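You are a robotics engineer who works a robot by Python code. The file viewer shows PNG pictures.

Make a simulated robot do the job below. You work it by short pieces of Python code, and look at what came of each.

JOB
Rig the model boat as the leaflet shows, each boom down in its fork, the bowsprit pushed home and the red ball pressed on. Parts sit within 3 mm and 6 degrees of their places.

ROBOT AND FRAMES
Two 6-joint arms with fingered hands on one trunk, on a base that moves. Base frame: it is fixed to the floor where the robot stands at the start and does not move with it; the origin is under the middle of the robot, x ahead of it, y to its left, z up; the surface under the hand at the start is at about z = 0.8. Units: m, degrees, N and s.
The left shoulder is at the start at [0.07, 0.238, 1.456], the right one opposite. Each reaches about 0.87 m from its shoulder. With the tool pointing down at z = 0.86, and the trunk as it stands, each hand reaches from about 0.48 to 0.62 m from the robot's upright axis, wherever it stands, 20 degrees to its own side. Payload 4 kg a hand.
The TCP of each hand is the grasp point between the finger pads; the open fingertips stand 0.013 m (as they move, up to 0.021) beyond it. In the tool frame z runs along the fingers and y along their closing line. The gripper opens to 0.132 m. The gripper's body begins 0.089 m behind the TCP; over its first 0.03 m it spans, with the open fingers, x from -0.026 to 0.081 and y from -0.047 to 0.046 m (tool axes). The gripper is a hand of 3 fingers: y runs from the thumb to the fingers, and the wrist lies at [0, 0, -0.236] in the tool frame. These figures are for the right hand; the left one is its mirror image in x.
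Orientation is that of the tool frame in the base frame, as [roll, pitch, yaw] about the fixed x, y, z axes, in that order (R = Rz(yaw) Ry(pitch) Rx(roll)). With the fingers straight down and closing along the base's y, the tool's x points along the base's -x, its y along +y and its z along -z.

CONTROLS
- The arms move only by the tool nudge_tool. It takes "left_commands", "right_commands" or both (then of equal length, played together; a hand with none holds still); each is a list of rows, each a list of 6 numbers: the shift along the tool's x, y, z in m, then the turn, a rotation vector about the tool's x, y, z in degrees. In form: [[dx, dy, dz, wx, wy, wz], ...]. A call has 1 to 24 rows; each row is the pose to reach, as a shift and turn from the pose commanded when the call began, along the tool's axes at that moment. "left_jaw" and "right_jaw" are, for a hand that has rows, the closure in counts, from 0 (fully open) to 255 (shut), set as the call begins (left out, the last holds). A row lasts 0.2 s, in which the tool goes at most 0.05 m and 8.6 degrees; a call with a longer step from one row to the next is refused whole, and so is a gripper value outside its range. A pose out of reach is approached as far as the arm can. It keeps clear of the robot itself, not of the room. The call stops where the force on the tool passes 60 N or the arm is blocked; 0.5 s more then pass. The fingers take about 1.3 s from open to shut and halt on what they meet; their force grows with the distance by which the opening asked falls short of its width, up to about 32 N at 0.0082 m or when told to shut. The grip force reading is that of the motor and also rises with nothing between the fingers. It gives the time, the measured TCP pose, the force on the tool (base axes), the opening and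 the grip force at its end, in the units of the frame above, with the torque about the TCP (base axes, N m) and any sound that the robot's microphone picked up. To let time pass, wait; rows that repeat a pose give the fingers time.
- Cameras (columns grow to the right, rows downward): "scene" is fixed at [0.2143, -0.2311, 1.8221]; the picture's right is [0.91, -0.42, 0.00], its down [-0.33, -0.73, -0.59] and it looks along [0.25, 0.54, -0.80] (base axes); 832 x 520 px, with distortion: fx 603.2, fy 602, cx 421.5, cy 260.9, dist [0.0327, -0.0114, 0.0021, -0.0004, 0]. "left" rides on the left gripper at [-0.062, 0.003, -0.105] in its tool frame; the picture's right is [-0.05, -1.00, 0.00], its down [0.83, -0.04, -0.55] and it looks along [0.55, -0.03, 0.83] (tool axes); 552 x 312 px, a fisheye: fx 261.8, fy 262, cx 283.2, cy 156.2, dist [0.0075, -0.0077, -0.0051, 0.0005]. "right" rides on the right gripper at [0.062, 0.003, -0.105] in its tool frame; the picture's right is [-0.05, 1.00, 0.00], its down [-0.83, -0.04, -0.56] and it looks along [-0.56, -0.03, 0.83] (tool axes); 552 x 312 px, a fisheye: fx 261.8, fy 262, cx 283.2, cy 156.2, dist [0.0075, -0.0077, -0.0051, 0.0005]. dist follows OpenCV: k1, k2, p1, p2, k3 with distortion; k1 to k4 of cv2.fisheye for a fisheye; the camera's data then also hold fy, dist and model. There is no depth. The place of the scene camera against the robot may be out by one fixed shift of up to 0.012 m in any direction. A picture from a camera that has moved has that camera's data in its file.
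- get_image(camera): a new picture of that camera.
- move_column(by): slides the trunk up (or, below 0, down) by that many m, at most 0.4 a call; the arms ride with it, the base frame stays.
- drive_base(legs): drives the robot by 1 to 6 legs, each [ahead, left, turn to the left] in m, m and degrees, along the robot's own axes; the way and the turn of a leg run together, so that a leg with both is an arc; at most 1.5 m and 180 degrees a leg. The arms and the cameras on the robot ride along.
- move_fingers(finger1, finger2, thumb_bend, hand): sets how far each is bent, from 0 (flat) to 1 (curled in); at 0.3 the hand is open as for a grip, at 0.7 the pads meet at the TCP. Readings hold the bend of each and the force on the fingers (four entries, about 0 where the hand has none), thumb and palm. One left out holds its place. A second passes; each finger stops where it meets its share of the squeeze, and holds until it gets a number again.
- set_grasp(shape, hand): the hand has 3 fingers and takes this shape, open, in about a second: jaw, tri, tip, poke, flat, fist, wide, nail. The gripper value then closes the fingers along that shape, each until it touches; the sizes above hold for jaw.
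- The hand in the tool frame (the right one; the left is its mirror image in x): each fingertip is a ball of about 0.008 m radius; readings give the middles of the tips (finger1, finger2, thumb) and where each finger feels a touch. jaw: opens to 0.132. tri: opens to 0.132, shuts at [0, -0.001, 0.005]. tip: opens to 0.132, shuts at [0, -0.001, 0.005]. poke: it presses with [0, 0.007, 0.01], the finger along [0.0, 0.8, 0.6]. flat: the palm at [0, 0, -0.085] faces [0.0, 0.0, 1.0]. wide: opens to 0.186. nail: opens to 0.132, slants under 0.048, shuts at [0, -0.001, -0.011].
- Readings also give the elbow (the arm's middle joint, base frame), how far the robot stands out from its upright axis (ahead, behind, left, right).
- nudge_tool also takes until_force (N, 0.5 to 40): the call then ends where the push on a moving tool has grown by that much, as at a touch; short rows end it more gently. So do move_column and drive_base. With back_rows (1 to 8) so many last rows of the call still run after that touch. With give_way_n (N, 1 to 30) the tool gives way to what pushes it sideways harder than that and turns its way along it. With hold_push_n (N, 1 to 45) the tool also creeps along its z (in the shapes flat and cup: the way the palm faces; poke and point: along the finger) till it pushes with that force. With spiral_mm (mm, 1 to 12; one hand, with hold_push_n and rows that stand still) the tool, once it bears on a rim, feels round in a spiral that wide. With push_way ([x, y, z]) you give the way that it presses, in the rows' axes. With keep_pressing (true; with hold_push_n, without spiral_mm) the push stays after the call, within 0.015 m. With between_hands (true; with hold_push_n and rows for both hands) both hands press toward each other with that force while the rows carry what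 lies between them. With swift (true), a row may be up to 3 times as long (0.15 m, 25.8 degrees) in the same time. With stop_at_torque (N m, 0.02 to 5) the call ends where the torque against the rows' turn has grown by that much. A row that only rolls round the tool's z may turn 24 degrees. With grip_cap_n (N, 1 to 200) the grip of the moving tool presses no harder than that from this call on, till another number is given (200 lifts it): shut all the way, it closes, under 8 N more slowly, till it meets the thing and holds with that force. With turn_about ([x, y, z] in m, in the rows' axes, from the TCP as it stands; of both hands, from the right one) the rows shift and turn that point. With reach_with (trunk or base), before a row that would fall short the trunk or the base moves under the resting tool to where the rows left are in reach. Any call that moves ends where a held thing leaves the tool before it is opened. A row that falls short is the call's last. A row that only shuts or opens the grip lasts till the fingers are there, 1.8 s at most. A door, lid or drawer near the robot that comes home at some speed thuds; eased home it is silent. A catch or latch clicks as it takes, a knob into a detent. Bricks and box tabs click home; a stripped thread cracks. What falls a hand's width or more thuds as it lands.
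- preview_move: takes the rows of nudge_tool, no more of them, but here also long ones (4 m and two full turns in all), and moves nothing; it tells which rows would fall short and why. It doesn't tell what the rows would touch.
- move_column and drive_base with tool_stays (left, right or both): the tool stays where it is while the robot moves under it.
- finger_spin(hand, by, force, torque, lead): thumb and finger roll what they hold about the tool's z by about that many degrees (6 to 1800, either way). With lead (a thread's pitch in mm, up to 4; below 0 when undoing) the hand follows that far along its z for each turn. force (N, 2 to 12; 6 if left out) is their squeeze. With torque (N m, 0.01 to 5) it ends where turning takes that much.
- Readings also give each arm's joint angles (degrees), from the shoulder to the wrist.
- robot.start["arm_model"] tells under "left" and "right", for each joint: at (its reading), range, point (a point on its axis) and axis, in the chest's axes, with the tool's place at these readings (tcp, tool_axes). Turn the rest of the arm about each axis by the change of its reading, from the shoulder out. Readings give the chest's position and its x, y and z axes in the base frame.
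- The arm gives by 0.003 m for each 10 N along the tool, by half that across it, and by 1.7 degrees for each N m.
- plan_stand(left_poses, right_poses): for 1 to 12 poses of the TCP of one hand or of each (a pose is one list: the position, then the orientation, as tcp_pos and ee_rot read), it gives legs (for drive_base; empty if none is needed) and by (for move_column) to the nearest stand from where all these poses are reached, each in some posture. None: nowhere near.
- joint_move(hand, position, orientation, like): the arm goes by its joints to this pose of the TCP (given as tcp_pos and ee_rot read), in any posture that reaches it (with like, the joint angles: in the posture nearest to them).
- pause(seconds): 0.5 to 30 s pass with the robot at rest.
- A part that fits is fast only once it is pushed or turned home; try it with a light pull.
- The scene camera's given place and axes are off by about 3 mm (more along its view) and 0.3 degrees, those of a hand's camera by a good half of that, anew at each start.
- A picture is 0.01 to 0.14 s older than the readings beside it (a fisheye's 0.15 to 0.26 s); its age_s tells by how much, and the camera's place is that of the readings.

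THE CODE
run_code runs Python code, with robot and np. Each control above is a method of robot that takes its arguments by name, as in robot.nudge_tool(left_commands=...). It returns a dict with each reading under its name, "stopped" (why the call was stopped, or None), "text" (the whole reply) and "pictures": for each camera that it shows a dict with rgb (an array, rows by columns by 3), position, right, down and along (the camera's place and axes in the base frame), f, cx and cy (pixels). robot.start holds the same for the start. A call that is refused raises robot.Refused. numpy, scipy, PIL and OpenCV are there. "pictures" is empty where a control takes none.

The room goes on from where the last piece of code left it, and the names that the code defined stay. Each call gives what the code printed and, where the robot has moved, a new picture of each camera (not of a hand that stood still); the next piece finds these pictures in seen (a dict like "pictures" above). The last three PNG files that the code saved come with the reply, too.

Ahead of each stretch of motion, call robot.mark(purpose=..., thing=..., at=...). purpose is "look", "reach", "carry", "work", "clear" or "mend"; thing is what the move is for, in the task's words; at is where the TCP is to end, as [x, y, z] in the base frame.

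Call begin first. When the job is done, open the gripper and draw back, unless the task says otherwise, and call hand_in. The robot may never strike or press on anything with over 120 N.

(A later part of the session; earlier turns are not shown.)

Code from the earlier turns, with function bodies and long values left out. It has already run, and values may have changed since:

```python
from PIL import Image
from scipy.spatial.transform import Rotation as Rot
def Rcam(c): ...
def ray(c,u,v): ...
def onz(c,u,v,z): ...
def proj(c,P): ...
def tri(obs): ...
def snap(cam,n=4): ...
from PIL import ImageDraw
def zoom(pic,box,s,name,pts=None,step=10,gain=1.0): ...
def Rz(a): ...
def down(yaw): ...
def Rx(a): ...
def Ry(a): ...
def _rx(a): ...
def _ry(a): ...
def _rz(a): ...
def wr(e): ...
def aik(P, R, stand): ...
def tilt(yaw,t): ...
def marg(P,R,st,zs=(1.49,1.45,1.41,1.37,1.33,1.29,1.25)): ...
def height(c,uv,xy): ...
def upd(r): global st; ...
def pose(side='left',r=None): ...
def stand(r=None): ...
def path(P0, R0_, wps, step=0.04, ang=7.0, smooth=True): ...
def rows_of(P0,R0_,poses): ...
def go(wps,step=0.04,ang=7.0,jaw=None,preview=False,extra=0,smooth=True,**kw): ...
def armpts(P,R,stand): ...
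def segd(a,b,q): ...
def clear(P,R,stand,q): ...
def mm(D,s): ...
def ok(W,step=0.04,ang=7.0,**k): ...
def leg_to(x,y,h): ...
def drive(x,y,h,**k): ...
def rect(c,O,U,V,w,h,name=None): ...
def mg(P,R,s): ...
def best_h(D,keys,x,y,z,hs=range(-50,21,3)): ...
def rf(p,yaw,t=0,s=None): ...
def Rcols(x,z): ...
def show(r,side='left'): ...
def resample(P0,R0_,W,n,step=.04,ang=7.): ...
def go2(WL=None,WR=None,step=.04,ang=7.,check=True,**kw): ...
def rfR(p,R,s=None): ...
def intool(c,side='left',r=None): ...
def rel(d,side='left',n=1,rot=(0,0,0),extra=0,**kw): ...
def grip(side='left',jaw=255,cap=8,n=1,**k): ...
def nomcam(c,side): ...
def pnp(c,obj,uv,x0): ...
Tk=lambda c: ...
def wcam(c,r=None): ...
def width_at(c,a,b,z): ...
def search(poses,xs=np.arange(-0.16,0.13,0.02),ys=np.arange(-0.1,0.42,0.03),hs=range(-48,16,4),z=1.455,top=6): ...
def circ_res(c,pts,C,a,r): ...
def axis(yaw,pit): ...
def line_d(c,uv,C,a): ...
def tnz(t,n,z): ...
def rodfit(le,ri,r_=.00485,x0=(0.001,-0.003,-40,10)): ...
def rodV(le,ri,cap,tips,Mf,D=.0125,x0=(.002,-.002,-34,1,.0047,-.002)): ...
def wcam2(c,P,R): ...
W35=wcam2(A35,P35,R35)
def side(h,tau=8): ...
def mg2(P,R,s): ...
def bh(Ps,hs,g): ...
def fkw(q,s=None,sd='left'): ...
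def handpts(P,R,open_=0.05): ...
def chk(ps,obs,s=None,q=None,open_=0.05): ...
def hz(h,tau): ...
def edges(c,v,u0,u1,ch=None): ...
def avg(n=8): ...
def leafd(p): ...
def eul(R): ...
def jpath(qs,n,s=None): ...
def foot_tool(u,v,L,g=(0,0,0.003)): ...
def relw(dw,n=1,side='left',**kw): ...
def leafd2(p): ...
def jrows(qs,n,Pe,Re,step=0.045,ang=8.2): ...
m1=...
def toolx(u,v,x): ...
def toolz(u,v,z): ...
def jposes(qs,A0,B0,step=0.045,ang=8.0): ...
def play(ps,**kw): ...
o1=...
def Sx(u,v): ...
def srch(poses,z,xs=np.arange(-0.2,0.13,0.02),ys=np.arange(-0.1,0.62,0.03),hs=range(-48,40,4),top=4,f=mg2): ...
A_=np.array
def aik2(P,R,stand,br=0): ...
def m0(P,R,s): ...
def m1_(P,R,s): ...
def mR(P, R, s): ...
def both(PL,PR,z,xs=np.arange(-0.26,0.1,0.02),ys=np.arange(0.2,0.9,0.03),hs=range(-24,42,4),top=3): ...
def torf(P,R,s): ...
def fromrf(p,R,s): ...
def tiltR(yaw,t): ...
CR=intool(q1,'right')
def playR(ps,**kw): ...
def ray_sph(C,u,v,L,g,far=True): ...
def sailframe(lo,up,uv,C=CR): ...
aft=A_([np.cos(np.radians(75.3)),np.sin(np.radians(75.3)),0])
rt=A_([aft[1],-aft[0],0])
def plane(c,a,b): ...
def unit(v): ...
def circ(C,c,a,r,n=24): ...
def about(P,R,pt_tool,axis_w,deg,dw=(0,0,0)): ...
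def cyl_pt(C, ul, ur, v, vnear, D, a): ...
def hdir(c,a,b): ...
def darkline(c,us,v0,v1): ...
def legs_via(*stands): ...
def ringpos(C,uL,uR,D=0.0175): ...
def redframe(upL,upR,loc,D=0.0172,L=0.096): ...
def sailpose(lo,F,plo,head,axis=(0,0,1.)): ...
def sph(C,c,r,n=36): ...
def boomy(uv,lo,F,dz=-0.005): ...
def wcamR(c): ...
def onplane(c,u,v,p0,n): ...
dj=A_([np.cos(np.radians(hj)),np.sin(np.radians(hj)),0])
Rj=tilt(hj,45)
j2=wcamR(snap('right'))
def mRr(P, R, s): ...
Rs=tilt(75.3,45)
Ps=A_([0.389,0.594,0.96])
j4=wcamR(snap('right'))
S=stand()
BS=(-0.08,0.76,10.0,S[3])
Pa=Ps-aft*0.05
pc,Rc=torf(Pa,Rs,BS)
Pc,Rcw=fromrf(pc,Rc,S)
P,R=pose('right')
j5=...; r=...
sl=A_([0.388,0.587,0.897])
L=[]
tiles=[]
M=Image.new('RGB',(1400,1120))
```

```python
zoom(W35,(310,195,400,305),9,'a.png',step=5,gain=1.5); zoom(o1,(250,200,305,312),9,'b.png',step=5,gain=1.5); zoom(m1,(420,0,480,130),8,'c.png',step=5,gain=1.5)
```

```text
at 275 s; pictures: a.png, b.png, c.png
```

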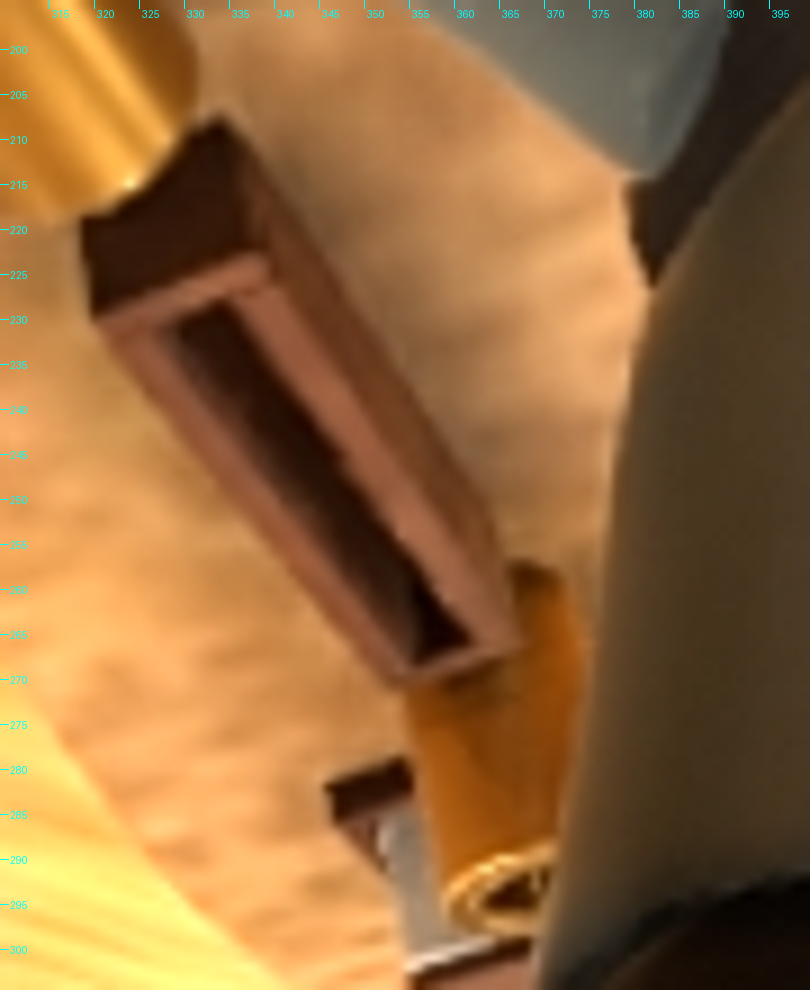

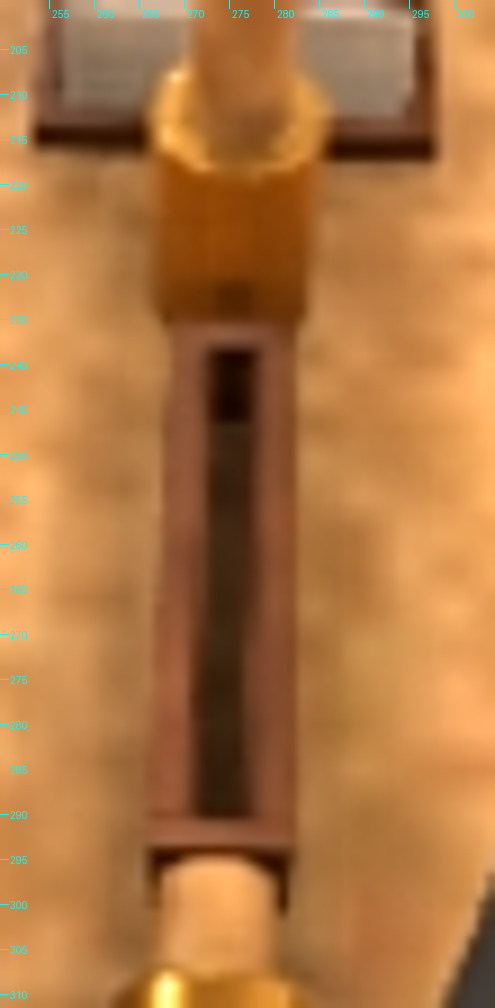

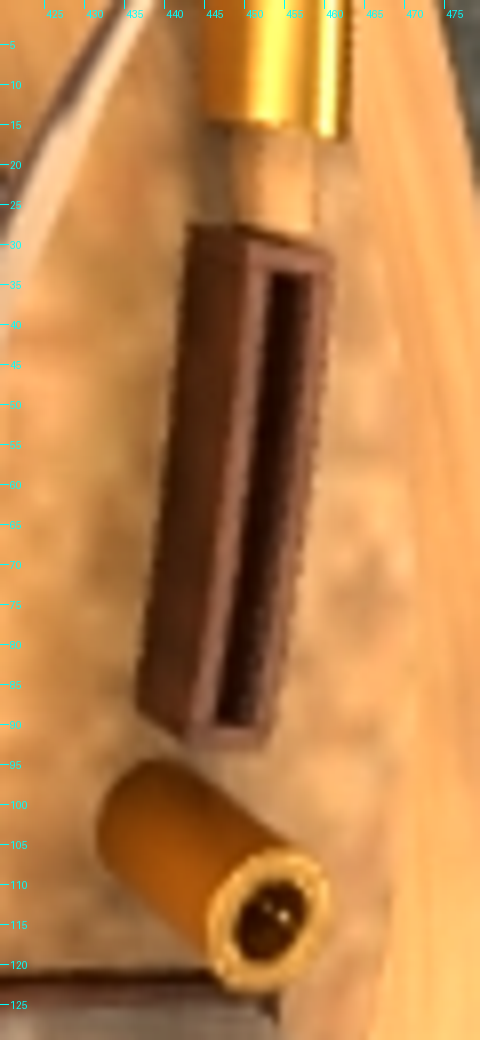

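```python
SF=tri([(W35,331,229),(o1,274.3,290.3),(m1,455.7,33.6)]); SA=tri([(W35,359,267.3),(o1,275.3,238.2),(m1,448.8,90)]); SK=tri([(W35,367.5,293.5),(m1,453.2,114.3)])
print(SF,SA,SK,sep='\n'); d=SA[0]-SF[0]; print(np.linalg.norm(d),np.degrees(np.arctan2(d[1],d[0])),(SK[0]-SA[0])@aft)
z=(SF[0][2]+SA[0][2])/2
print('o1 len',np.linalg.norm(onz(o1,274.3,290.3,z)-onz(o1,275.3,238.2,z)),'w',width_at(o1,(271,288),(277.7,288),z),'outer',width_at(o1,(266,291),(282.3,291),z))
print('m1 len',np.linalg.norm(onz(m1,455.7,33.6,z)-onz(m1,448.8,90,z)))
top=onz(W35,338.5,222.5,z); print('wall height',top,height(W35,(333.7,207.3),top[:2]))
top=onz(m1,443.3,93.2,z); print('wall height',top,height(m1,(436.3,88),top[:2]))
print('holder len',np.linalg.norm(onz(j2,297.3,207.3,0.826)-onz(j2,297,135,0.826)), 'w', width_at(j4,(286,199),(293,199),0.826))
print('in j5',proj(j5,SF[0]),proj(j5,SA[0]),proj(j5,SK[0]))
```

```text
(array([0.3818, 0.5653, 0.8933]), [array([3.4, 4.5]), array([-0.8,  3.8]), array([-1.9, -0. ])])
(array([0.3945, 0.6144, 0.8939]), [array([2.9, 3.3]), array([-0.4,  2.7]), array([-1.9, -0.4])])
(array([0.3993, 0.6292, 0.9082]), [array([2.9, 1.9]), array([-2.2, -2.1])])
0.050697928873881075 75.55668780371107 0.015529826745490985
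o1 len 0.05080124914550151 w 0.004957424820433632 outer 0.011966873147703921
m1 len 0.05135115643537509
wall height [0.374  0.5591 0.8936] [0.3749 0.5586 0.8812]
wall height [0.3984 0.6171 0.8936] [0.3984 0.617  0.8803]
holder len 0.050969293678943636 w 0.0056762787220299305
in j5 [286.7575 147.6261] [284.3788  98.1209] [284.1712  77.6661]
at 275 s; pictures: none, as the robot has not moved
```

```python
def edges(pic,v,u0,u1):
    a=pic['rgb'].astype(float)[v-1:v+2,u0:u1].mean(0); return a.round().astype(int)
for v in (5,45,80,105,130,150,178,195):
    a=edges(j5,v,272,294); print(v,' '.join('%d:%d/%d'%(272+i,p[0],p[2]) for i,p in enumerate(a)))
print(CR['position'])
```

```text
5 272:108/30 273:104/37 274:86/44 275:39/34 276:54/78 277:53/90 278:50/90 279:50/90 280:50/90 281:50/90 282:49/90 283:50/90 284:50/90 285:49/90 286:49/88 287:52/79 288:75/66 289:159/97 290:183/84 291:188/77 292:190/77 293:195/82
45 272:103/40 273:121/44 274:123/44 275:113/48 276:91/57 277:52/55 278:48/75 279:47/83 280:46/84 281:45/84 282:45/84 283:46/84 284:46/84 285:46/84 286:46/85 287:48/84 288:56/78 289:67/62 290:77/45 291:82/33 292:83/30 293:83/31
80 272:117/45 273:117/42 274:105/26 275:103/18 276:103/21 277:98/39 278:71/52 279:50/63 280:44/74 281:46/82 282:45/82 283:44/81 284:44/80 285:44/80 286:44/80 287:44/79 288:49/74 289:60/60 290:82/50 291:111/52 292:115/46 293:112/42
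105 272:121/44 273:120/43 274:121/45 275:123/47 276:125/50 277:117/50 278:86/40 279:64/48 280:46/56 281:39/63 282:42/73 283:42/73 284:42/73 285:42/72 286:42/73 287:42/73 288:42/69 289:50/69 290:61/68 291:68/67 292:69/64 293:67/63
130 272:44/42 273:40/39 274:38/38 275:37/37 276:34/34 277:33/33 278:32/32 279:27/28 280:26/30 281:29/39 282:36/55 283:44/70 284:44/73 285:44/73 286:43/73 287:44/73 288:47/68 289:61/62 290:77/53 291:85/38 292:101/40 293:106/41
150 272:53/48 273:50/46 274:43/39 275:40/36 276:38/33 277:35/29 278:35/24 279:41/24 280:47/24 281:53/33 282:60/54 283:42/50 284:37/55 285:36/57 286:36/57 287:38/58 288:39/57 289:33/47 290:23/30 291:22/23 292:22/21 293:23/22
178 272:147/50 273:145/50 274:145/51 275:138/48 276:127/45 277:114/40 278:98/30 279:73/7 280:73/0 281:105/16 282:161/57 283:201/94 284:155/66 285:120/51 286:119/60 287:118/60 288:119/56 289:132/52 290:168/58 291:232/97 292:190/56 293:143/27
195 272:167/55 273:167/55 274:167/56 275:164/53 276:162/52 277:162/52 278:162/52 279:161/50 280:162/51 281:164/52 282:164/54 283:154/54 284:146/68 285:102/57 286:38/22 287:33/31 288:35/25 289:80/46 290:143/75 291:183/83 292:171/57 293:170/52
[ 0.0627  0.0015 -0.1041]
at 275 s; pictures: none, as the robot has not moved
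```

```python
oR=A_(CR['position'])
upT=Rj.T@A_([0,0,1.]); afT=Rj.T@dj          # jib's up and aft in the tool frame as grasped
def footpt(u,v,depth=0.076):
    d=ray(CR,u,v); return oR+d*((-depth-oR@upT)/(d@upT))
ft=footpt(287.3,202.3); print('foot',ft,'aft of tcp',ft@afT)
edge_dir=unit(upT+0.27*afT); nE=np.cross(edge_dir,[0,1,0.])
E=[]
for u,v in [(282.05,5),(283.25,45),(284.4,80),(285.1,105),(285.7,130),(286.35,150),(286.85,178),(287.15,195)]:
    d=ray(CR,u,v); p=oR+d*((ft-oR)@nE)/(d@nE); E.append(p); print(v,p,'h',(p-ft)@upT, 'w px',0.003/np.linalg.norm(p-oR)*262)
E=A_(E); k=np.polyfit((E-ft)@edge_dir,E[:,1],1); print(k)
# sliver: left edge of aft face
for (uf,ua,v) in [(275.9,274.3,5),(277.7,276.4,45),(279.6,278.2,80),(281,279.3,105)]:
    d=ray(CR,uf,v); p=oR+d*((ft-oR)@nE)/(d@nE); d2=ray(CR,ua,v); q=oR+d2*(((ft+afT*0.0495)-oR)@afT)/(d2@afT); print(v,p,q,'dy/daft',(q[1]-p[1]-0*k[0]),(q-p)@afT,(q-p)@upT)
```

```text
foot [-0.0711 -0.0023  0.0363] aft of tcp -0.024618700827699423
5 [ 0.0621  0.0011 -0.0403] h 0.14837715852314015 w px 12.311328047688345
45 [ 0.0513  0.0009 -0.034 ] h 0.13632148179090695 w px 11.07250685585836
80 [ 0.0393  0.0006 -0.0272] h 0.12301795895925983 w px 9.77629001266143
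105 [ 0.0285  0.0004 -0.0209] h 0.11095543485441546 w px 8.741797012143575
130 [ 0.0146 -0.     -0.013 ] h 0.0954858302622692 w px 7.627240101357291
150 [ 0.     -0.0003 -0.0046] h 0.07927999010215035 w px 6.68449055984653
178 [-0.0292 -0.0012  0.0122] h 0.04668415357836188 w px 5.301060501597903
195 [-0.0561 -0.0019  0.0277] h 0.016799213221151847 w px 4.430791619082613
[ 0.0223 -0.0022]
5 [ 0.0622 -0.0003 -0.0403] [ 0.0621 -0.0011 -0.0269] dy/daft -0.000814260846009993 0.009414091871030417 -0.00952049725776166
45 [ 0.0514 -0.0006 -0.0341] [ 0.0479 -0.0017 -0.0127] dy/daft -0.0010767176015182042 0.012667588211510457 -0.01750668955666796
80 [ 0.0394 -0.0008 -0.0272] [ 0.0295 -0.0024  0.0057] dy/daft -0.0015983610020193408 0.016258272321213425 -0.03029343487339147
105 [ 0.0286 -0.001  -0.021 ] [ 0.0095 -0.0034  0.0257] dy/daft -0.0023278133979992587 0.019514559021246103 -0.04654037204938497
at 275 s; pictures: none, as the robot has not moved
```

```python
yT=A_([0,1,0.])
uj=unit(upT+0.032*yT); aj=afT-0.035*yT; aj=unit(aj-uj*(aj@uj)); FJ=np.array([aj,np.cross(uj,aj),uj]).T
def jibpose(pfoot,head=75.4,pitch=0.0):
    a=A_([np.cos(np.radians(head)),np.sin(np.radians(head)),0]); z=A_([0,0,1.]); c_,s_=np.cos(np.radians(pitch)),np.sin(np.radians(pitch))
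    a2=a*c_+z*s_; u2=z*c_-a*s_; Rw=np.array([a2,np.cross(u2,a2),u2]).T@FJ.T; return A_(pfoot)-Rw@ft,Rw
Pn,Rn=jibpose(SF[0]+aft*0.0015+[0,0,0.012],75.4,2.0); print(Pn,Rot.from_matrix(Rn).as_euler('xyz',degrees=True),mRr(Pn,Rn,stand()))
P,R=pose('right'); print('foot now',P+R@ft,'mast top',onz(*Sx(313,94.3),1.131))
r=go2(WR=[(Pn-aft*0.012+[0,0,0.012],Rn),(Pn,Rn)],step=0.012,ang=2)
j6=wcamR(snap('right')); zoom(j6,(260,140,320,240),9,'a.png',step=5,gain=1.5); zoom(j6,(230,0,340,240),4,'b.png',step=10,gain=1.2)
```

```text
[0.3884 0.5878 0.9821] [177.4176 -46.9707  75.2221] 40.89691621326703
foot now [0.3681 0.5148 0.94  ] mast top [0.3974 0.64   1.131 ]
right stopped None t 276.3 pos [0.3875, 0.5885, 0.981] rot [177.7, -47.0, 75.1] F [0.6, 0.0, -0.4]  M [0.01, 0.01, 0.03] w 0.0001 gf 11.7
   q [-13.2, 30.5, 0.0, 97.2, 74.6, -62.4, 15.2] stand (-0.0752, 0.7554, 9.8, 1.4824) ff [5.1, 5.6, 0.1, 0.0, 10.8, 0.0] {'right_touch': [[0.0111, 0.002, 0.0035], [-0.0119, 0.0026, 0.0044], [0.0002, -0.0016, 0.0042]]}
at 276 s; pictures: scene, right, a.png, b.png
```

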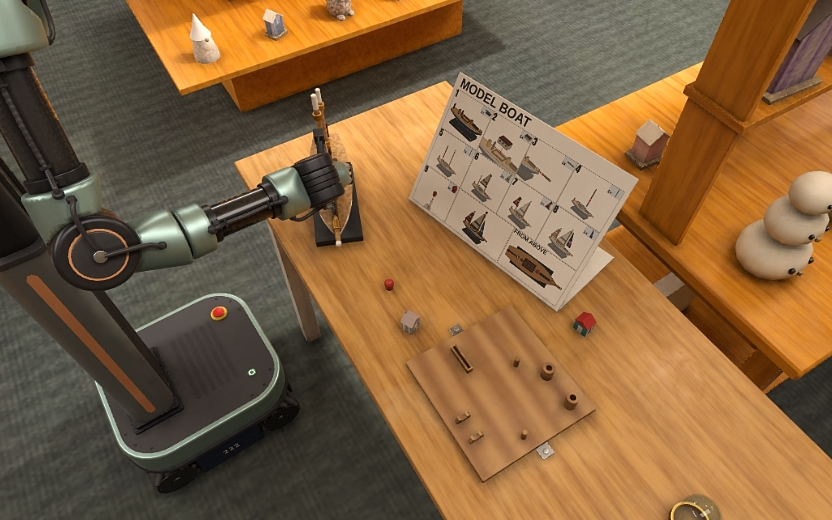

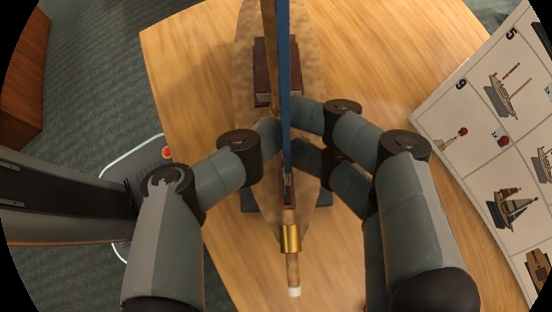

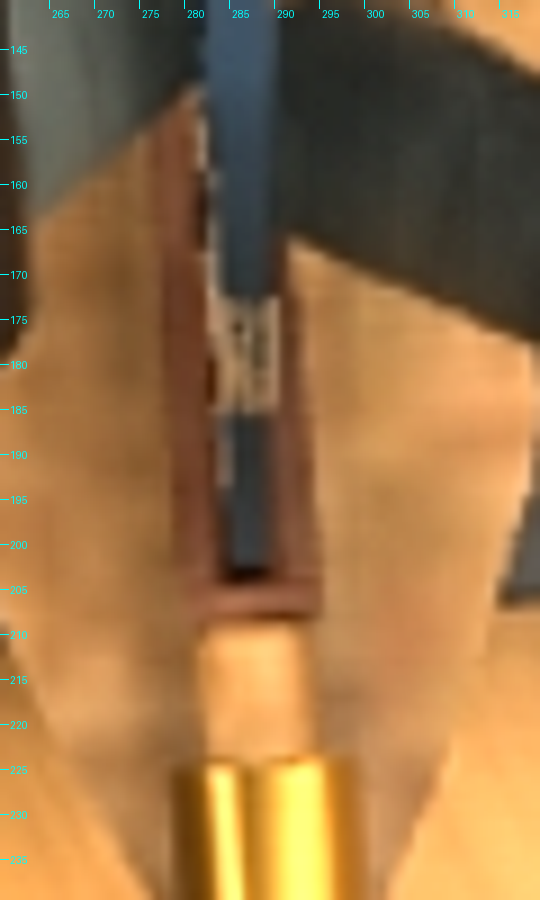

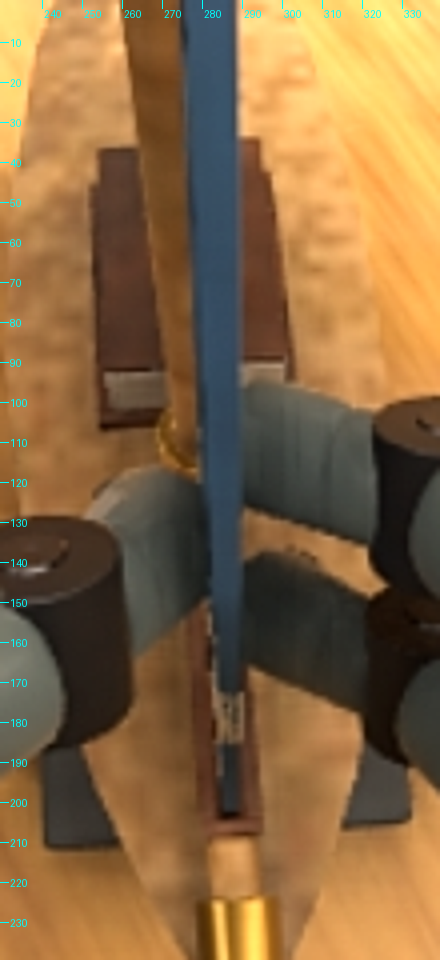

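```python
P,R=pose('right'); fw=P+R@ft; print('foot',fw,'jib aft',R@FJ[:,0],np.degrees(np.arctan2(*(R@FJ[:,0])[1::-1])),'up',R@FJ[:,2])
sf=onz(j6,287.0,204.4,0.8935); print('slot front',sf,'aft/rt offset of foot',(fw-sf)@aft,(fw-sf)@rt, rt)
print('left edge',hdir(j6,(276.3,155),(279,204)),'right edge',hdir(j6,(292.3,170),(295.2,203)))
tb=onz(j6,289.2,224.5,0.891); sk=onz(j6,279.2,107.5,0.918); print(tb,sk,np.degrees(np.arctan2(*(sk-tb)[1::-1])))
print('tube tri',tri([(j6,290.9,252.5),(j5,287.2,185.3)]))
print('aft corner px',proj(j6,fw+R@FJ[:,0]*0.0495))
```

```text
foot [0.381  0.5676 0.9041] jib aft [0.2506 0.9674 0.0354] 75.47760628549128 up [-0.0056 -0.0351  0.9994]
slot front [0.3805 0.5667 0.8935] aft/rt offset of foot 0.0009916117912143814 0.00024213207035716117 [ 0.9673 -0.2538  0.    ]
left edge 74.8263672832835 right edge 76.10783840950776
[0.3772 0.5512 0.891 ] [0.3974 0.6349 0.918 ] 76.42831339856613
tube tri (array([0.3717, 0.5307, 0.8986]), [array([ 0.1, -0. ]), array([-0.1,  0. ])])
aft corner px [282.6351 137.4018]
at 276 s; pictures: none, as the robot has not moved
```

```python
r=relw(A_([0,0,-0.0075])-aft*0.0004,n=4,side='right',until_force=2.0)
j7=wcamR(snap('right')); zoom(j7,(260,140,320,240),9,'a.png',step=5,gain=1.5)
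P,R=pose('right'); print('foot',P+R@ft)
```

```text
right stopped None t 277.3 pos [0.3876, 0.5867, 0.9744] rot [177.7, -47.0, 75.2] F [0.4, 0.0, 1.2]  M [0.0, 0.01, 0.02] w 0.0001 gf 12.1
   q [-12.9, 30.0, 0.0, 95.7, 74.8, -62.3, 13.6] stand (-0.0752, 0.7554, 9.8, 1.4824) ff [5.2, 5.8, 0.0, 0.1, 10.8, 0.0] {'right_touch': [[0.0101, 0.001, 0.0043], [-0.0124, 0.0017, 0.0054], [-0.0004, -0.0013, 0.0037]]}
foot [0.3812 0.5657 0.8975]
at 277 s; pictures: scene, right, a.png
```

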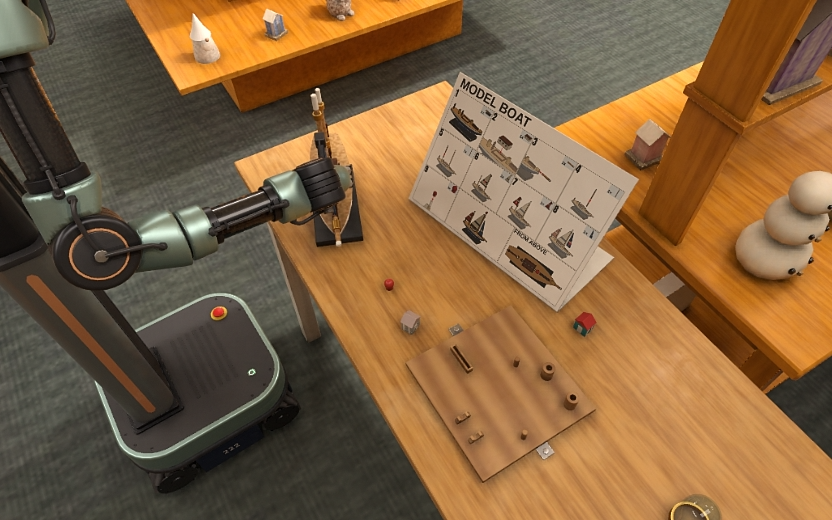

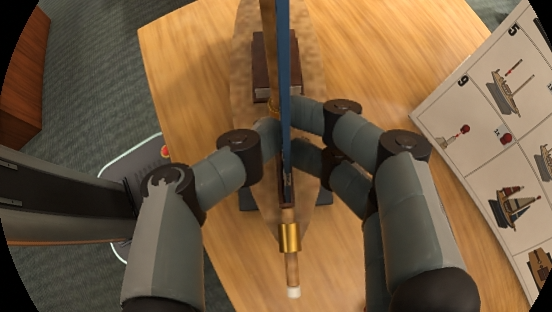

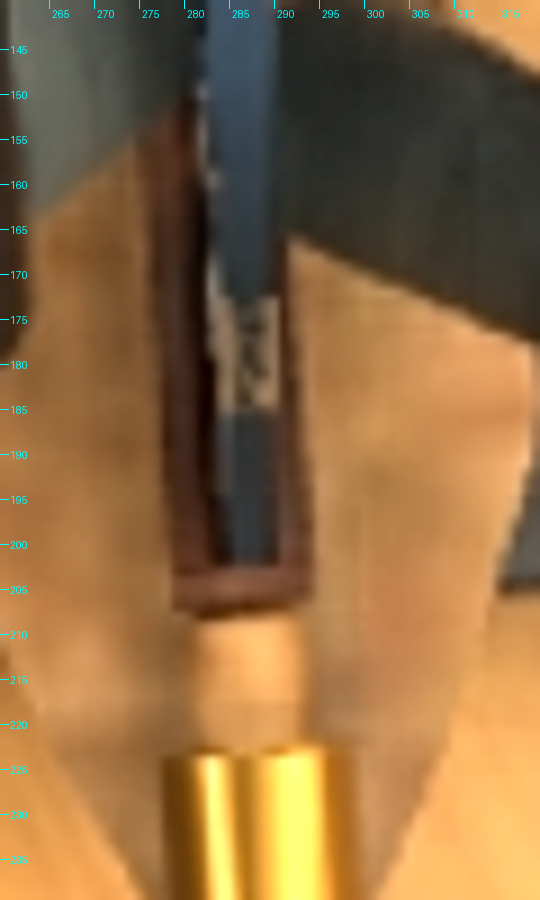

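```python
P,R=pose('right')
sh=aft*0.0009-rt*0.0007
ps=[(P+sh*min(1,(i+1)/1.5)+A_([0,0,-d]),R) for i,d in enumerate([0.0005,0.0015,0.0027,0.0039,0.0051])]
r=playR(ps,until_force=2.0)
j8=wcamR(snap('right')); zoom(j8,(260,140,320,240),9,'a.png',step=5,gain=1.8)
P,R=pose('right'); print('foot',P+R@ft)
```

```text
right stopped stopped in row 4 (right hand): the force on the tool changed by as much as was asked; the commanded pose now lies on the row's line, as far along as the tool got t 278.7 pos [0.3871, 0.5874, 0.9737] rot [177.7, -46.9, 75.1] F [1.0, 0.4, 0.2]  M [-0.04, 0.01, 0.0] w 0.0001 gf 13.0
   q [-12.8, 29.6, 0.0, 95.7, 74.3, -62.4, 13.8] stand (-0.0752, 0.7554, 9.8, 1.4824) ff [4.8, 6.4, 0.0, 0.0, 11.0, 0.1] {'right_touch': [[0.0113, 0.0024, 0.0042], [-0.0113, 0.0027, 0.0044], [-0.0004, -0.001, 0.0043]]}
foot [0.3806 0.5663 0.8969]
at 279 s; pictures: scene, a.png
```

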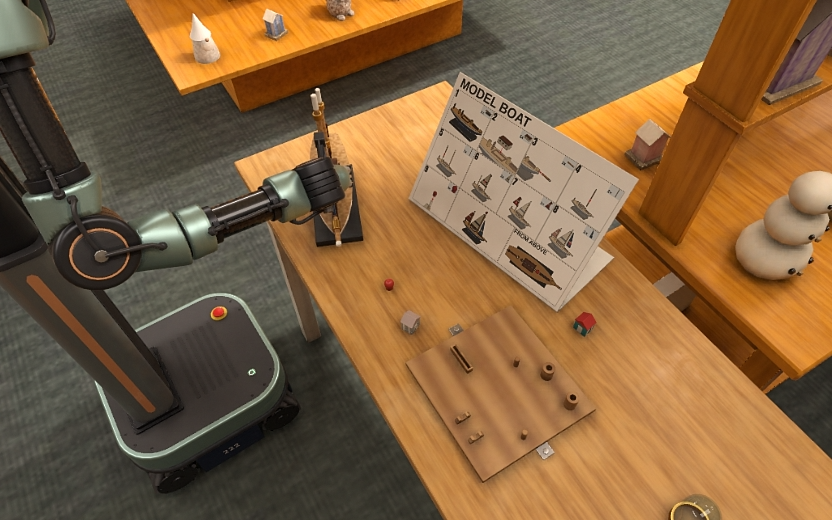

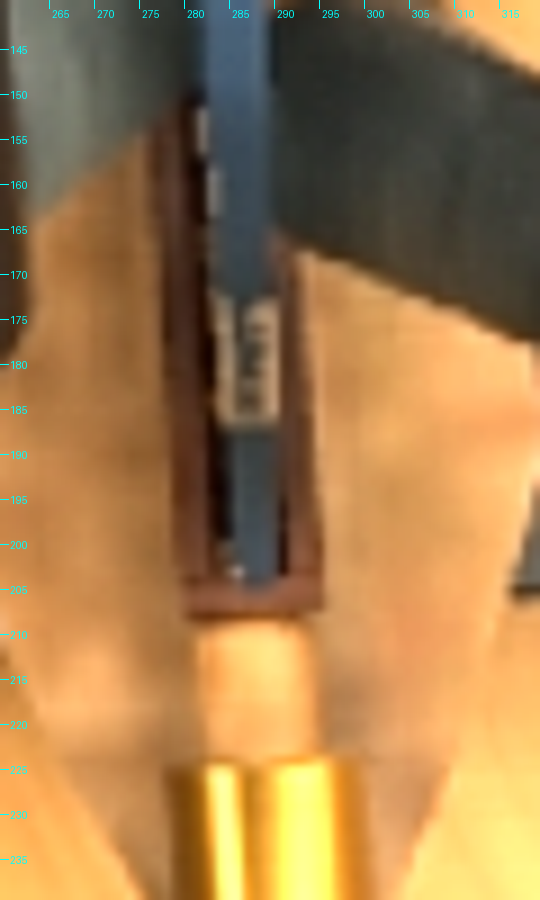

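```python
P,R=pose('right')
ft=footpt(287.9,204.8,0.0755); print(ft)
ps=[(P+[0,0,0.0012],R)]+[about(P,R,ft,rt,1.5*f,aft*0.0018*f-rt*0.0003*f+A_([0,0,0.0012])) for f in (0.5,1.0)]
print((ps[-1][1]@FJ[:,0]))
r=playR(ps)
j9=wcamR(snap('right')); zoom(j9,(260,140,320,240),9,'a.png',step=5,gain=1.8)
P,R=pose('right'); print('foot',P+R@ft)
```

```text
[-0.0721 -0.0019  0.0347]
[0.2503 0.9663 0.0598]
right stopped None t 279.5 pos [0.385, 0.5869, 0.9748] rot [177.4, -48.5, 75.3] F [0.8, 0.1, 0.5]  M [-0.02, 0.0, 0.0] w 0.0001 gf 12.0
   q [-13.4, 30.3, 0.0, 95.2, 77.1, -61.4, 11.9] stand (-0.0752, 0.7554, 9.8, 1.4824) ff [5.2, 5.8, 0.0, 0.0, 10.9, 0.0] {'right_touch': [[0.0128, 0.0013, 0.004], [-0.012, 0.0015, 0.005], [0.0006, -0.0007, 0.0044]]}
foot [0.3791 0.5659 0.8978]
at 280 s; pictures: scene, a.png
```

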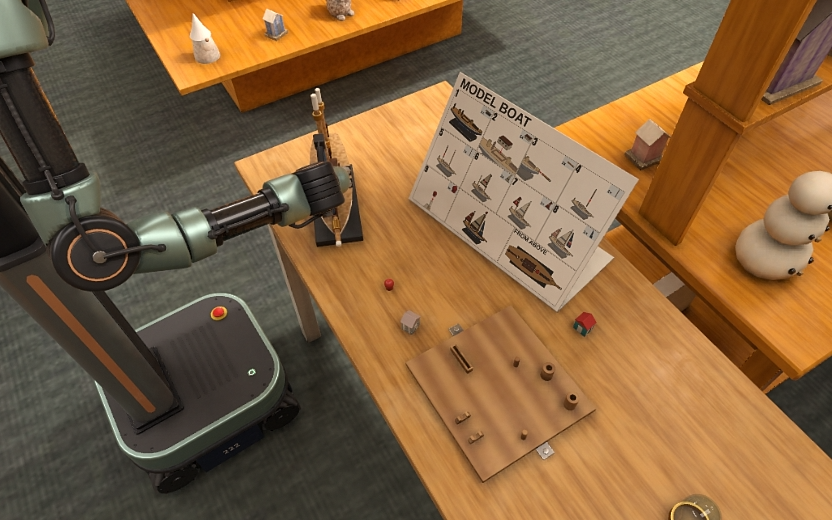

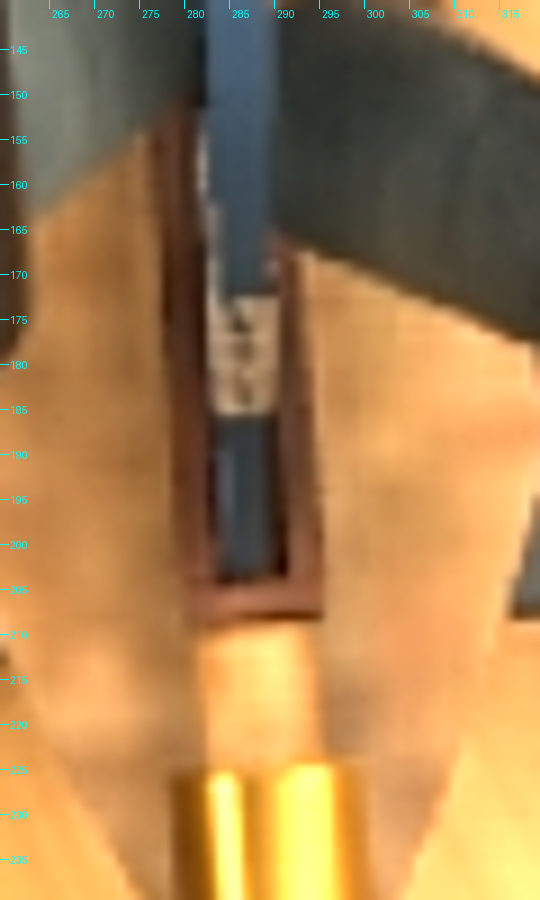

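```python
P,R=pose('right')
ft=footpt(287.2,203.5,0.076)
sh=aft*0.0009
ps=[(P+sh*min(1,(i+1)/1.)+A_([0,0,-d]),R) for i,d in enumerate([0.0,0.001,0.002,0.003,0.004,0.005])]
r=playR(ps,until_force=2.2)
j10=wcamR(snap('right')); zoom(j10,(260,140,320,240),9,'a.png',step=5,gain=1.8)
P,R=pose('right'); print('foot',P+R@ft)
```

```text
right stopped stopped in row 6 (right hand): the force on the tool changed by as much as was asked; the commanded pose now lies on the row's line, as far along as the tool got t 281.3 pos [0.3866, 0.5889, 0.9707] rot [177.4, -48.5, 75.3] F [0.0, 0.7, -0.4]  M [0.02, 0.01, 0.02] w 0.0001 gf 11.6
   q [-13.1, 29.7, 0.0, 94.6, 76.9, -61.4, 11.4] stand (-0.0752, 0.7554, 9.8, 1.4824) ff [5.2, 6.0, 0.0, 0.0, 11.1, 0.0] {'right_touch': [[0.012, 0.0021, 0.0034], [-0.0118, 0.002, 0.0042], [0.0002, -0.0006, 0.0038]]}
foot [0.3806 0.569  0.8932]
at 281 s; pictures: scene, right, a.png
```

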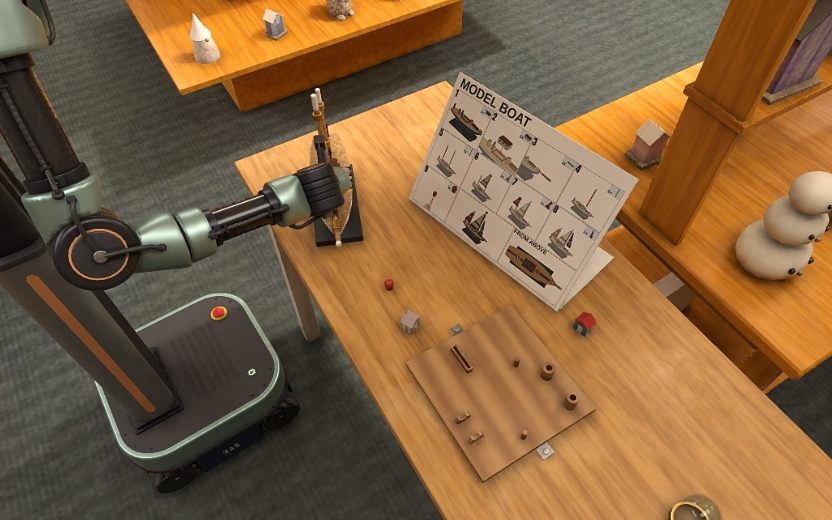

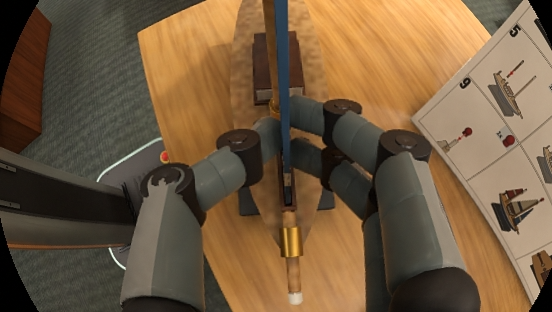

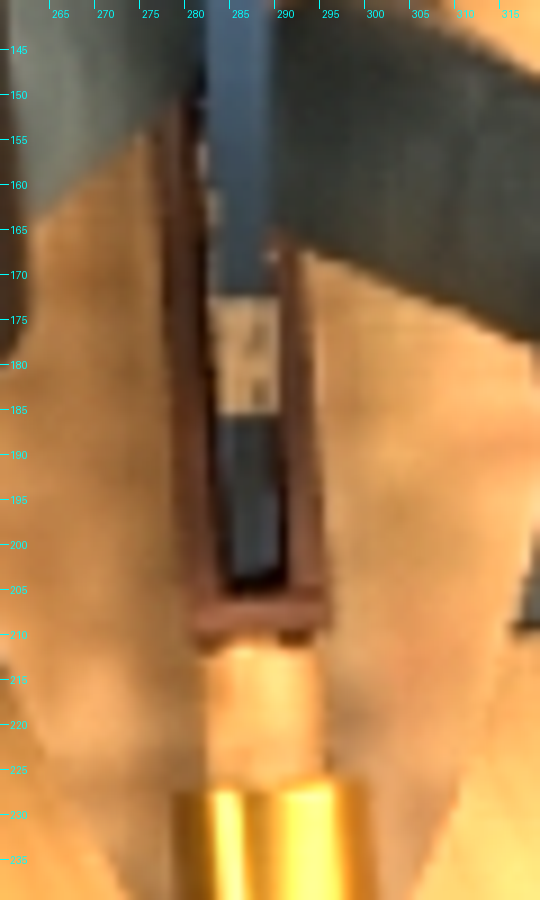

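```python
P,R=pose('right')
sh=-aft*0.0015
ps=[(P+sh*0.6+[0,0,0.0003],R),(P+sh+[0,0,0.0003],R)]
for i,d in enumerate([0.001,0.002,0.003,0.004,0.0052,0.0064,0.0076,0.0088,0.010,0.0112,0.0124]):
    ps.append(about(P,R,ft,rt,-2.4*np.clip((d-0.002)/0.007,0,1),sh+A_([0,0,-d])))
r=playR(ps,until_force=3.0)
j11=wcamR(snap('right')); zoom(j11,(260,140,320,240),9,'a.png',step=5,gain=1.8)
P,R=pose('right'); print('foot',P+R@ft)
```

```text
right stopped stopped in row 5 (right hand): the force on the tool changed by as much as was asked; the commanded pose now lies on the row's line, as far along as the tool got t 282.9 pos [0.3857, 0.5866, 0.9705] rot [177.3, -48.5, 75.3] F [1.7, 1.0, 0.3]  M [0.0, 0.01, -0.03] w 0.0004 gf 11.6
   q [-13.3, 30.0, 0.0, 94.5, 77.2, -61.2, 11.1] stand (-0.0752, 0.7554, 9.8, 1.4824) ff [5.3, 5.9, 0.0, 0.0, 11.2, 0.1] {'right_touch': [[0.0113, 0.0017, 0.004], [-0.0121, 0.002, 0.0051], [0.0001, -0.0005, 0.004]]}
foot [0.3797 0.5667 0.893 ]
at 283 s; pictures: scene, a.png
```

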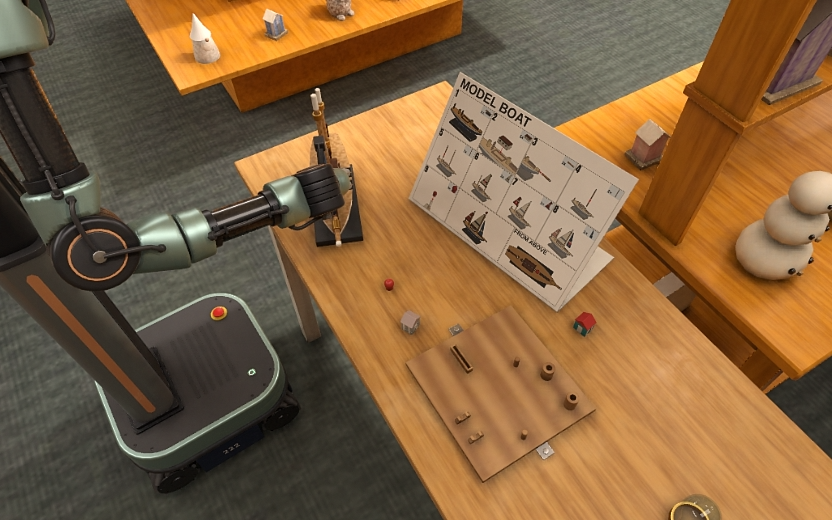

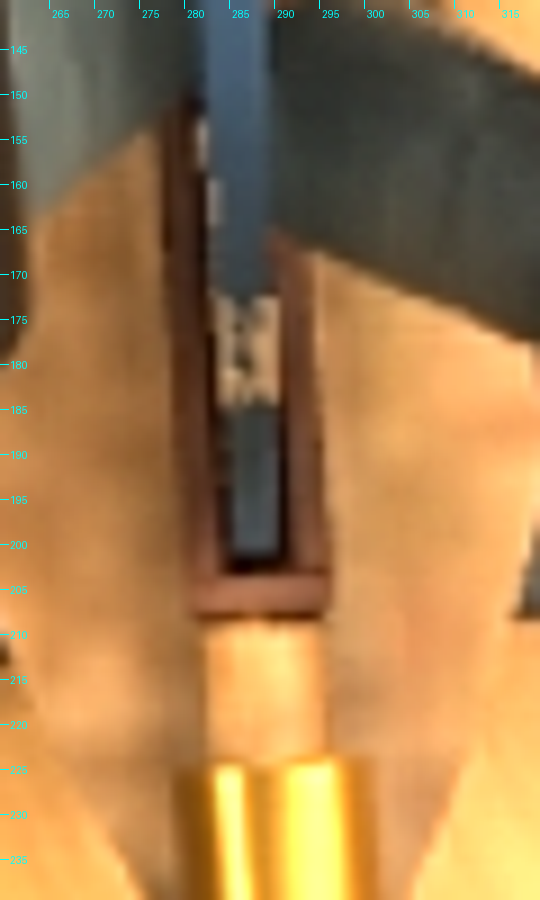

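```python
r=robot.pause(seconds=1.5); print(r['text'][:1500])
j11=wcamR(snap('right',8))
ims=[]
for k,p in (('j7',j7),('j9',j9),('j10',j10),('j11',j11)):
    zoom(p,(268,125,305,215),10,'t.png',step=5,gain=2.4); im=Image.open('t.png').copy(); ImageDraw.Draw(im).text((300,880),k,fill=(0,255,0)); ims.append(im)
M=Image.new('RGB',(370*4,900)); [M.paste(im,(370*i,0)) for i,im in enumerate(ims)]; M.save('a.png')
ims=[]
for k,p in (('j7',j7),('j9',j9),('j10',j10),('j11',j11)):
    zoom(p,(255,0,305,125),7,'t.png',step=5,gain=1.6); im=Image.open('t.png').copy(); ims.append(im)
M=Image.new('RGB',(350*4,875)); [M.paste(im,(350*i,0)) for i,im in enumerate(ims)]; M.save('b.png')
```

```text
time_s: 284.4
left_tcp_pos: [0.2404, 1.2188, 1.0849]
left_ee_rot: [176.8, -3.1, 85.7]
left_ft_force: [0.1, 0.9, -0.4]
left_mean force: [0.0, 0.09, -0.02]
left_moment: [-0.02, 0.03, -0.02]
left_width: 0.0392
left_finger_force: 0.1
left_shape: jaw
left_bend: [0.59, 0.59, 0.58]
left_finger forces: [0.0, 0.1, 0.1, 0.0, 0.1, 0.1]
left_fingertips: [[-0.0117, 0.0267, 0.0052], [0.0124, 0.0276, 0.0056], [0.0004, -0.0283, 0.0042]]
left_joint angles: [-7.6, 52.6, 0.0, 118.6, 49.5, -97.1, 8.1]
left_elbow: [-0.084, 1.2521, 1.2857]
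right_tcp_pos: [0.3872, 0.5854, 0.9714]
right_ee_rot: [177.3, -48.7, 75.2]
right_ft_force: [-0.5, -0.7, 2.1]
right_mean force: [0.08, -0.04, 1.18]
right_moment: [0.04, -0.02, 0.01]
right_width: 0.0004
right_finger_force: 12.1
right_shape: jaw
right_bend: [0.7, 0.7, 0.71]
right_finger forces: [5.6, 5.8, 0.1, 0.1, 11.5, 0.1]
right_fingertips: [[0.0122, 0.0071, 0.0056], [-0.0117, 0.0072, 0.0053], [-0.0001, -0.0083, 0.0041]]
right_touch: [[0.0109, 0.0018, 0.0037], [-0.0121, 0.0021, 0.0054], [0.0001, -0.001, 0.0036]]
right_joint angles: [-13.2, 30.0, 0.0, 94.2, 77.4, -61.3, 10.9]
right_elbow: [0.0286, 0.3671, 1.2072]
trunk travel left (down, up): [-0.928, 0.012]
robot x, y, heading: [-0.0752, 0.7554, 9.8]
stands out: [0.467, 0.269, 0.572, 0.467]
chest position: [-0.0743, 0.756, 1.4824]
chest axes: [[0.9858, 0.1679, -0.0012], [-0.1679, 0.9858, -0.0003], [0.0011, 0.0005, 1.0]]
at 284 s; pictures: scene, a.png, t.png, b.png
```

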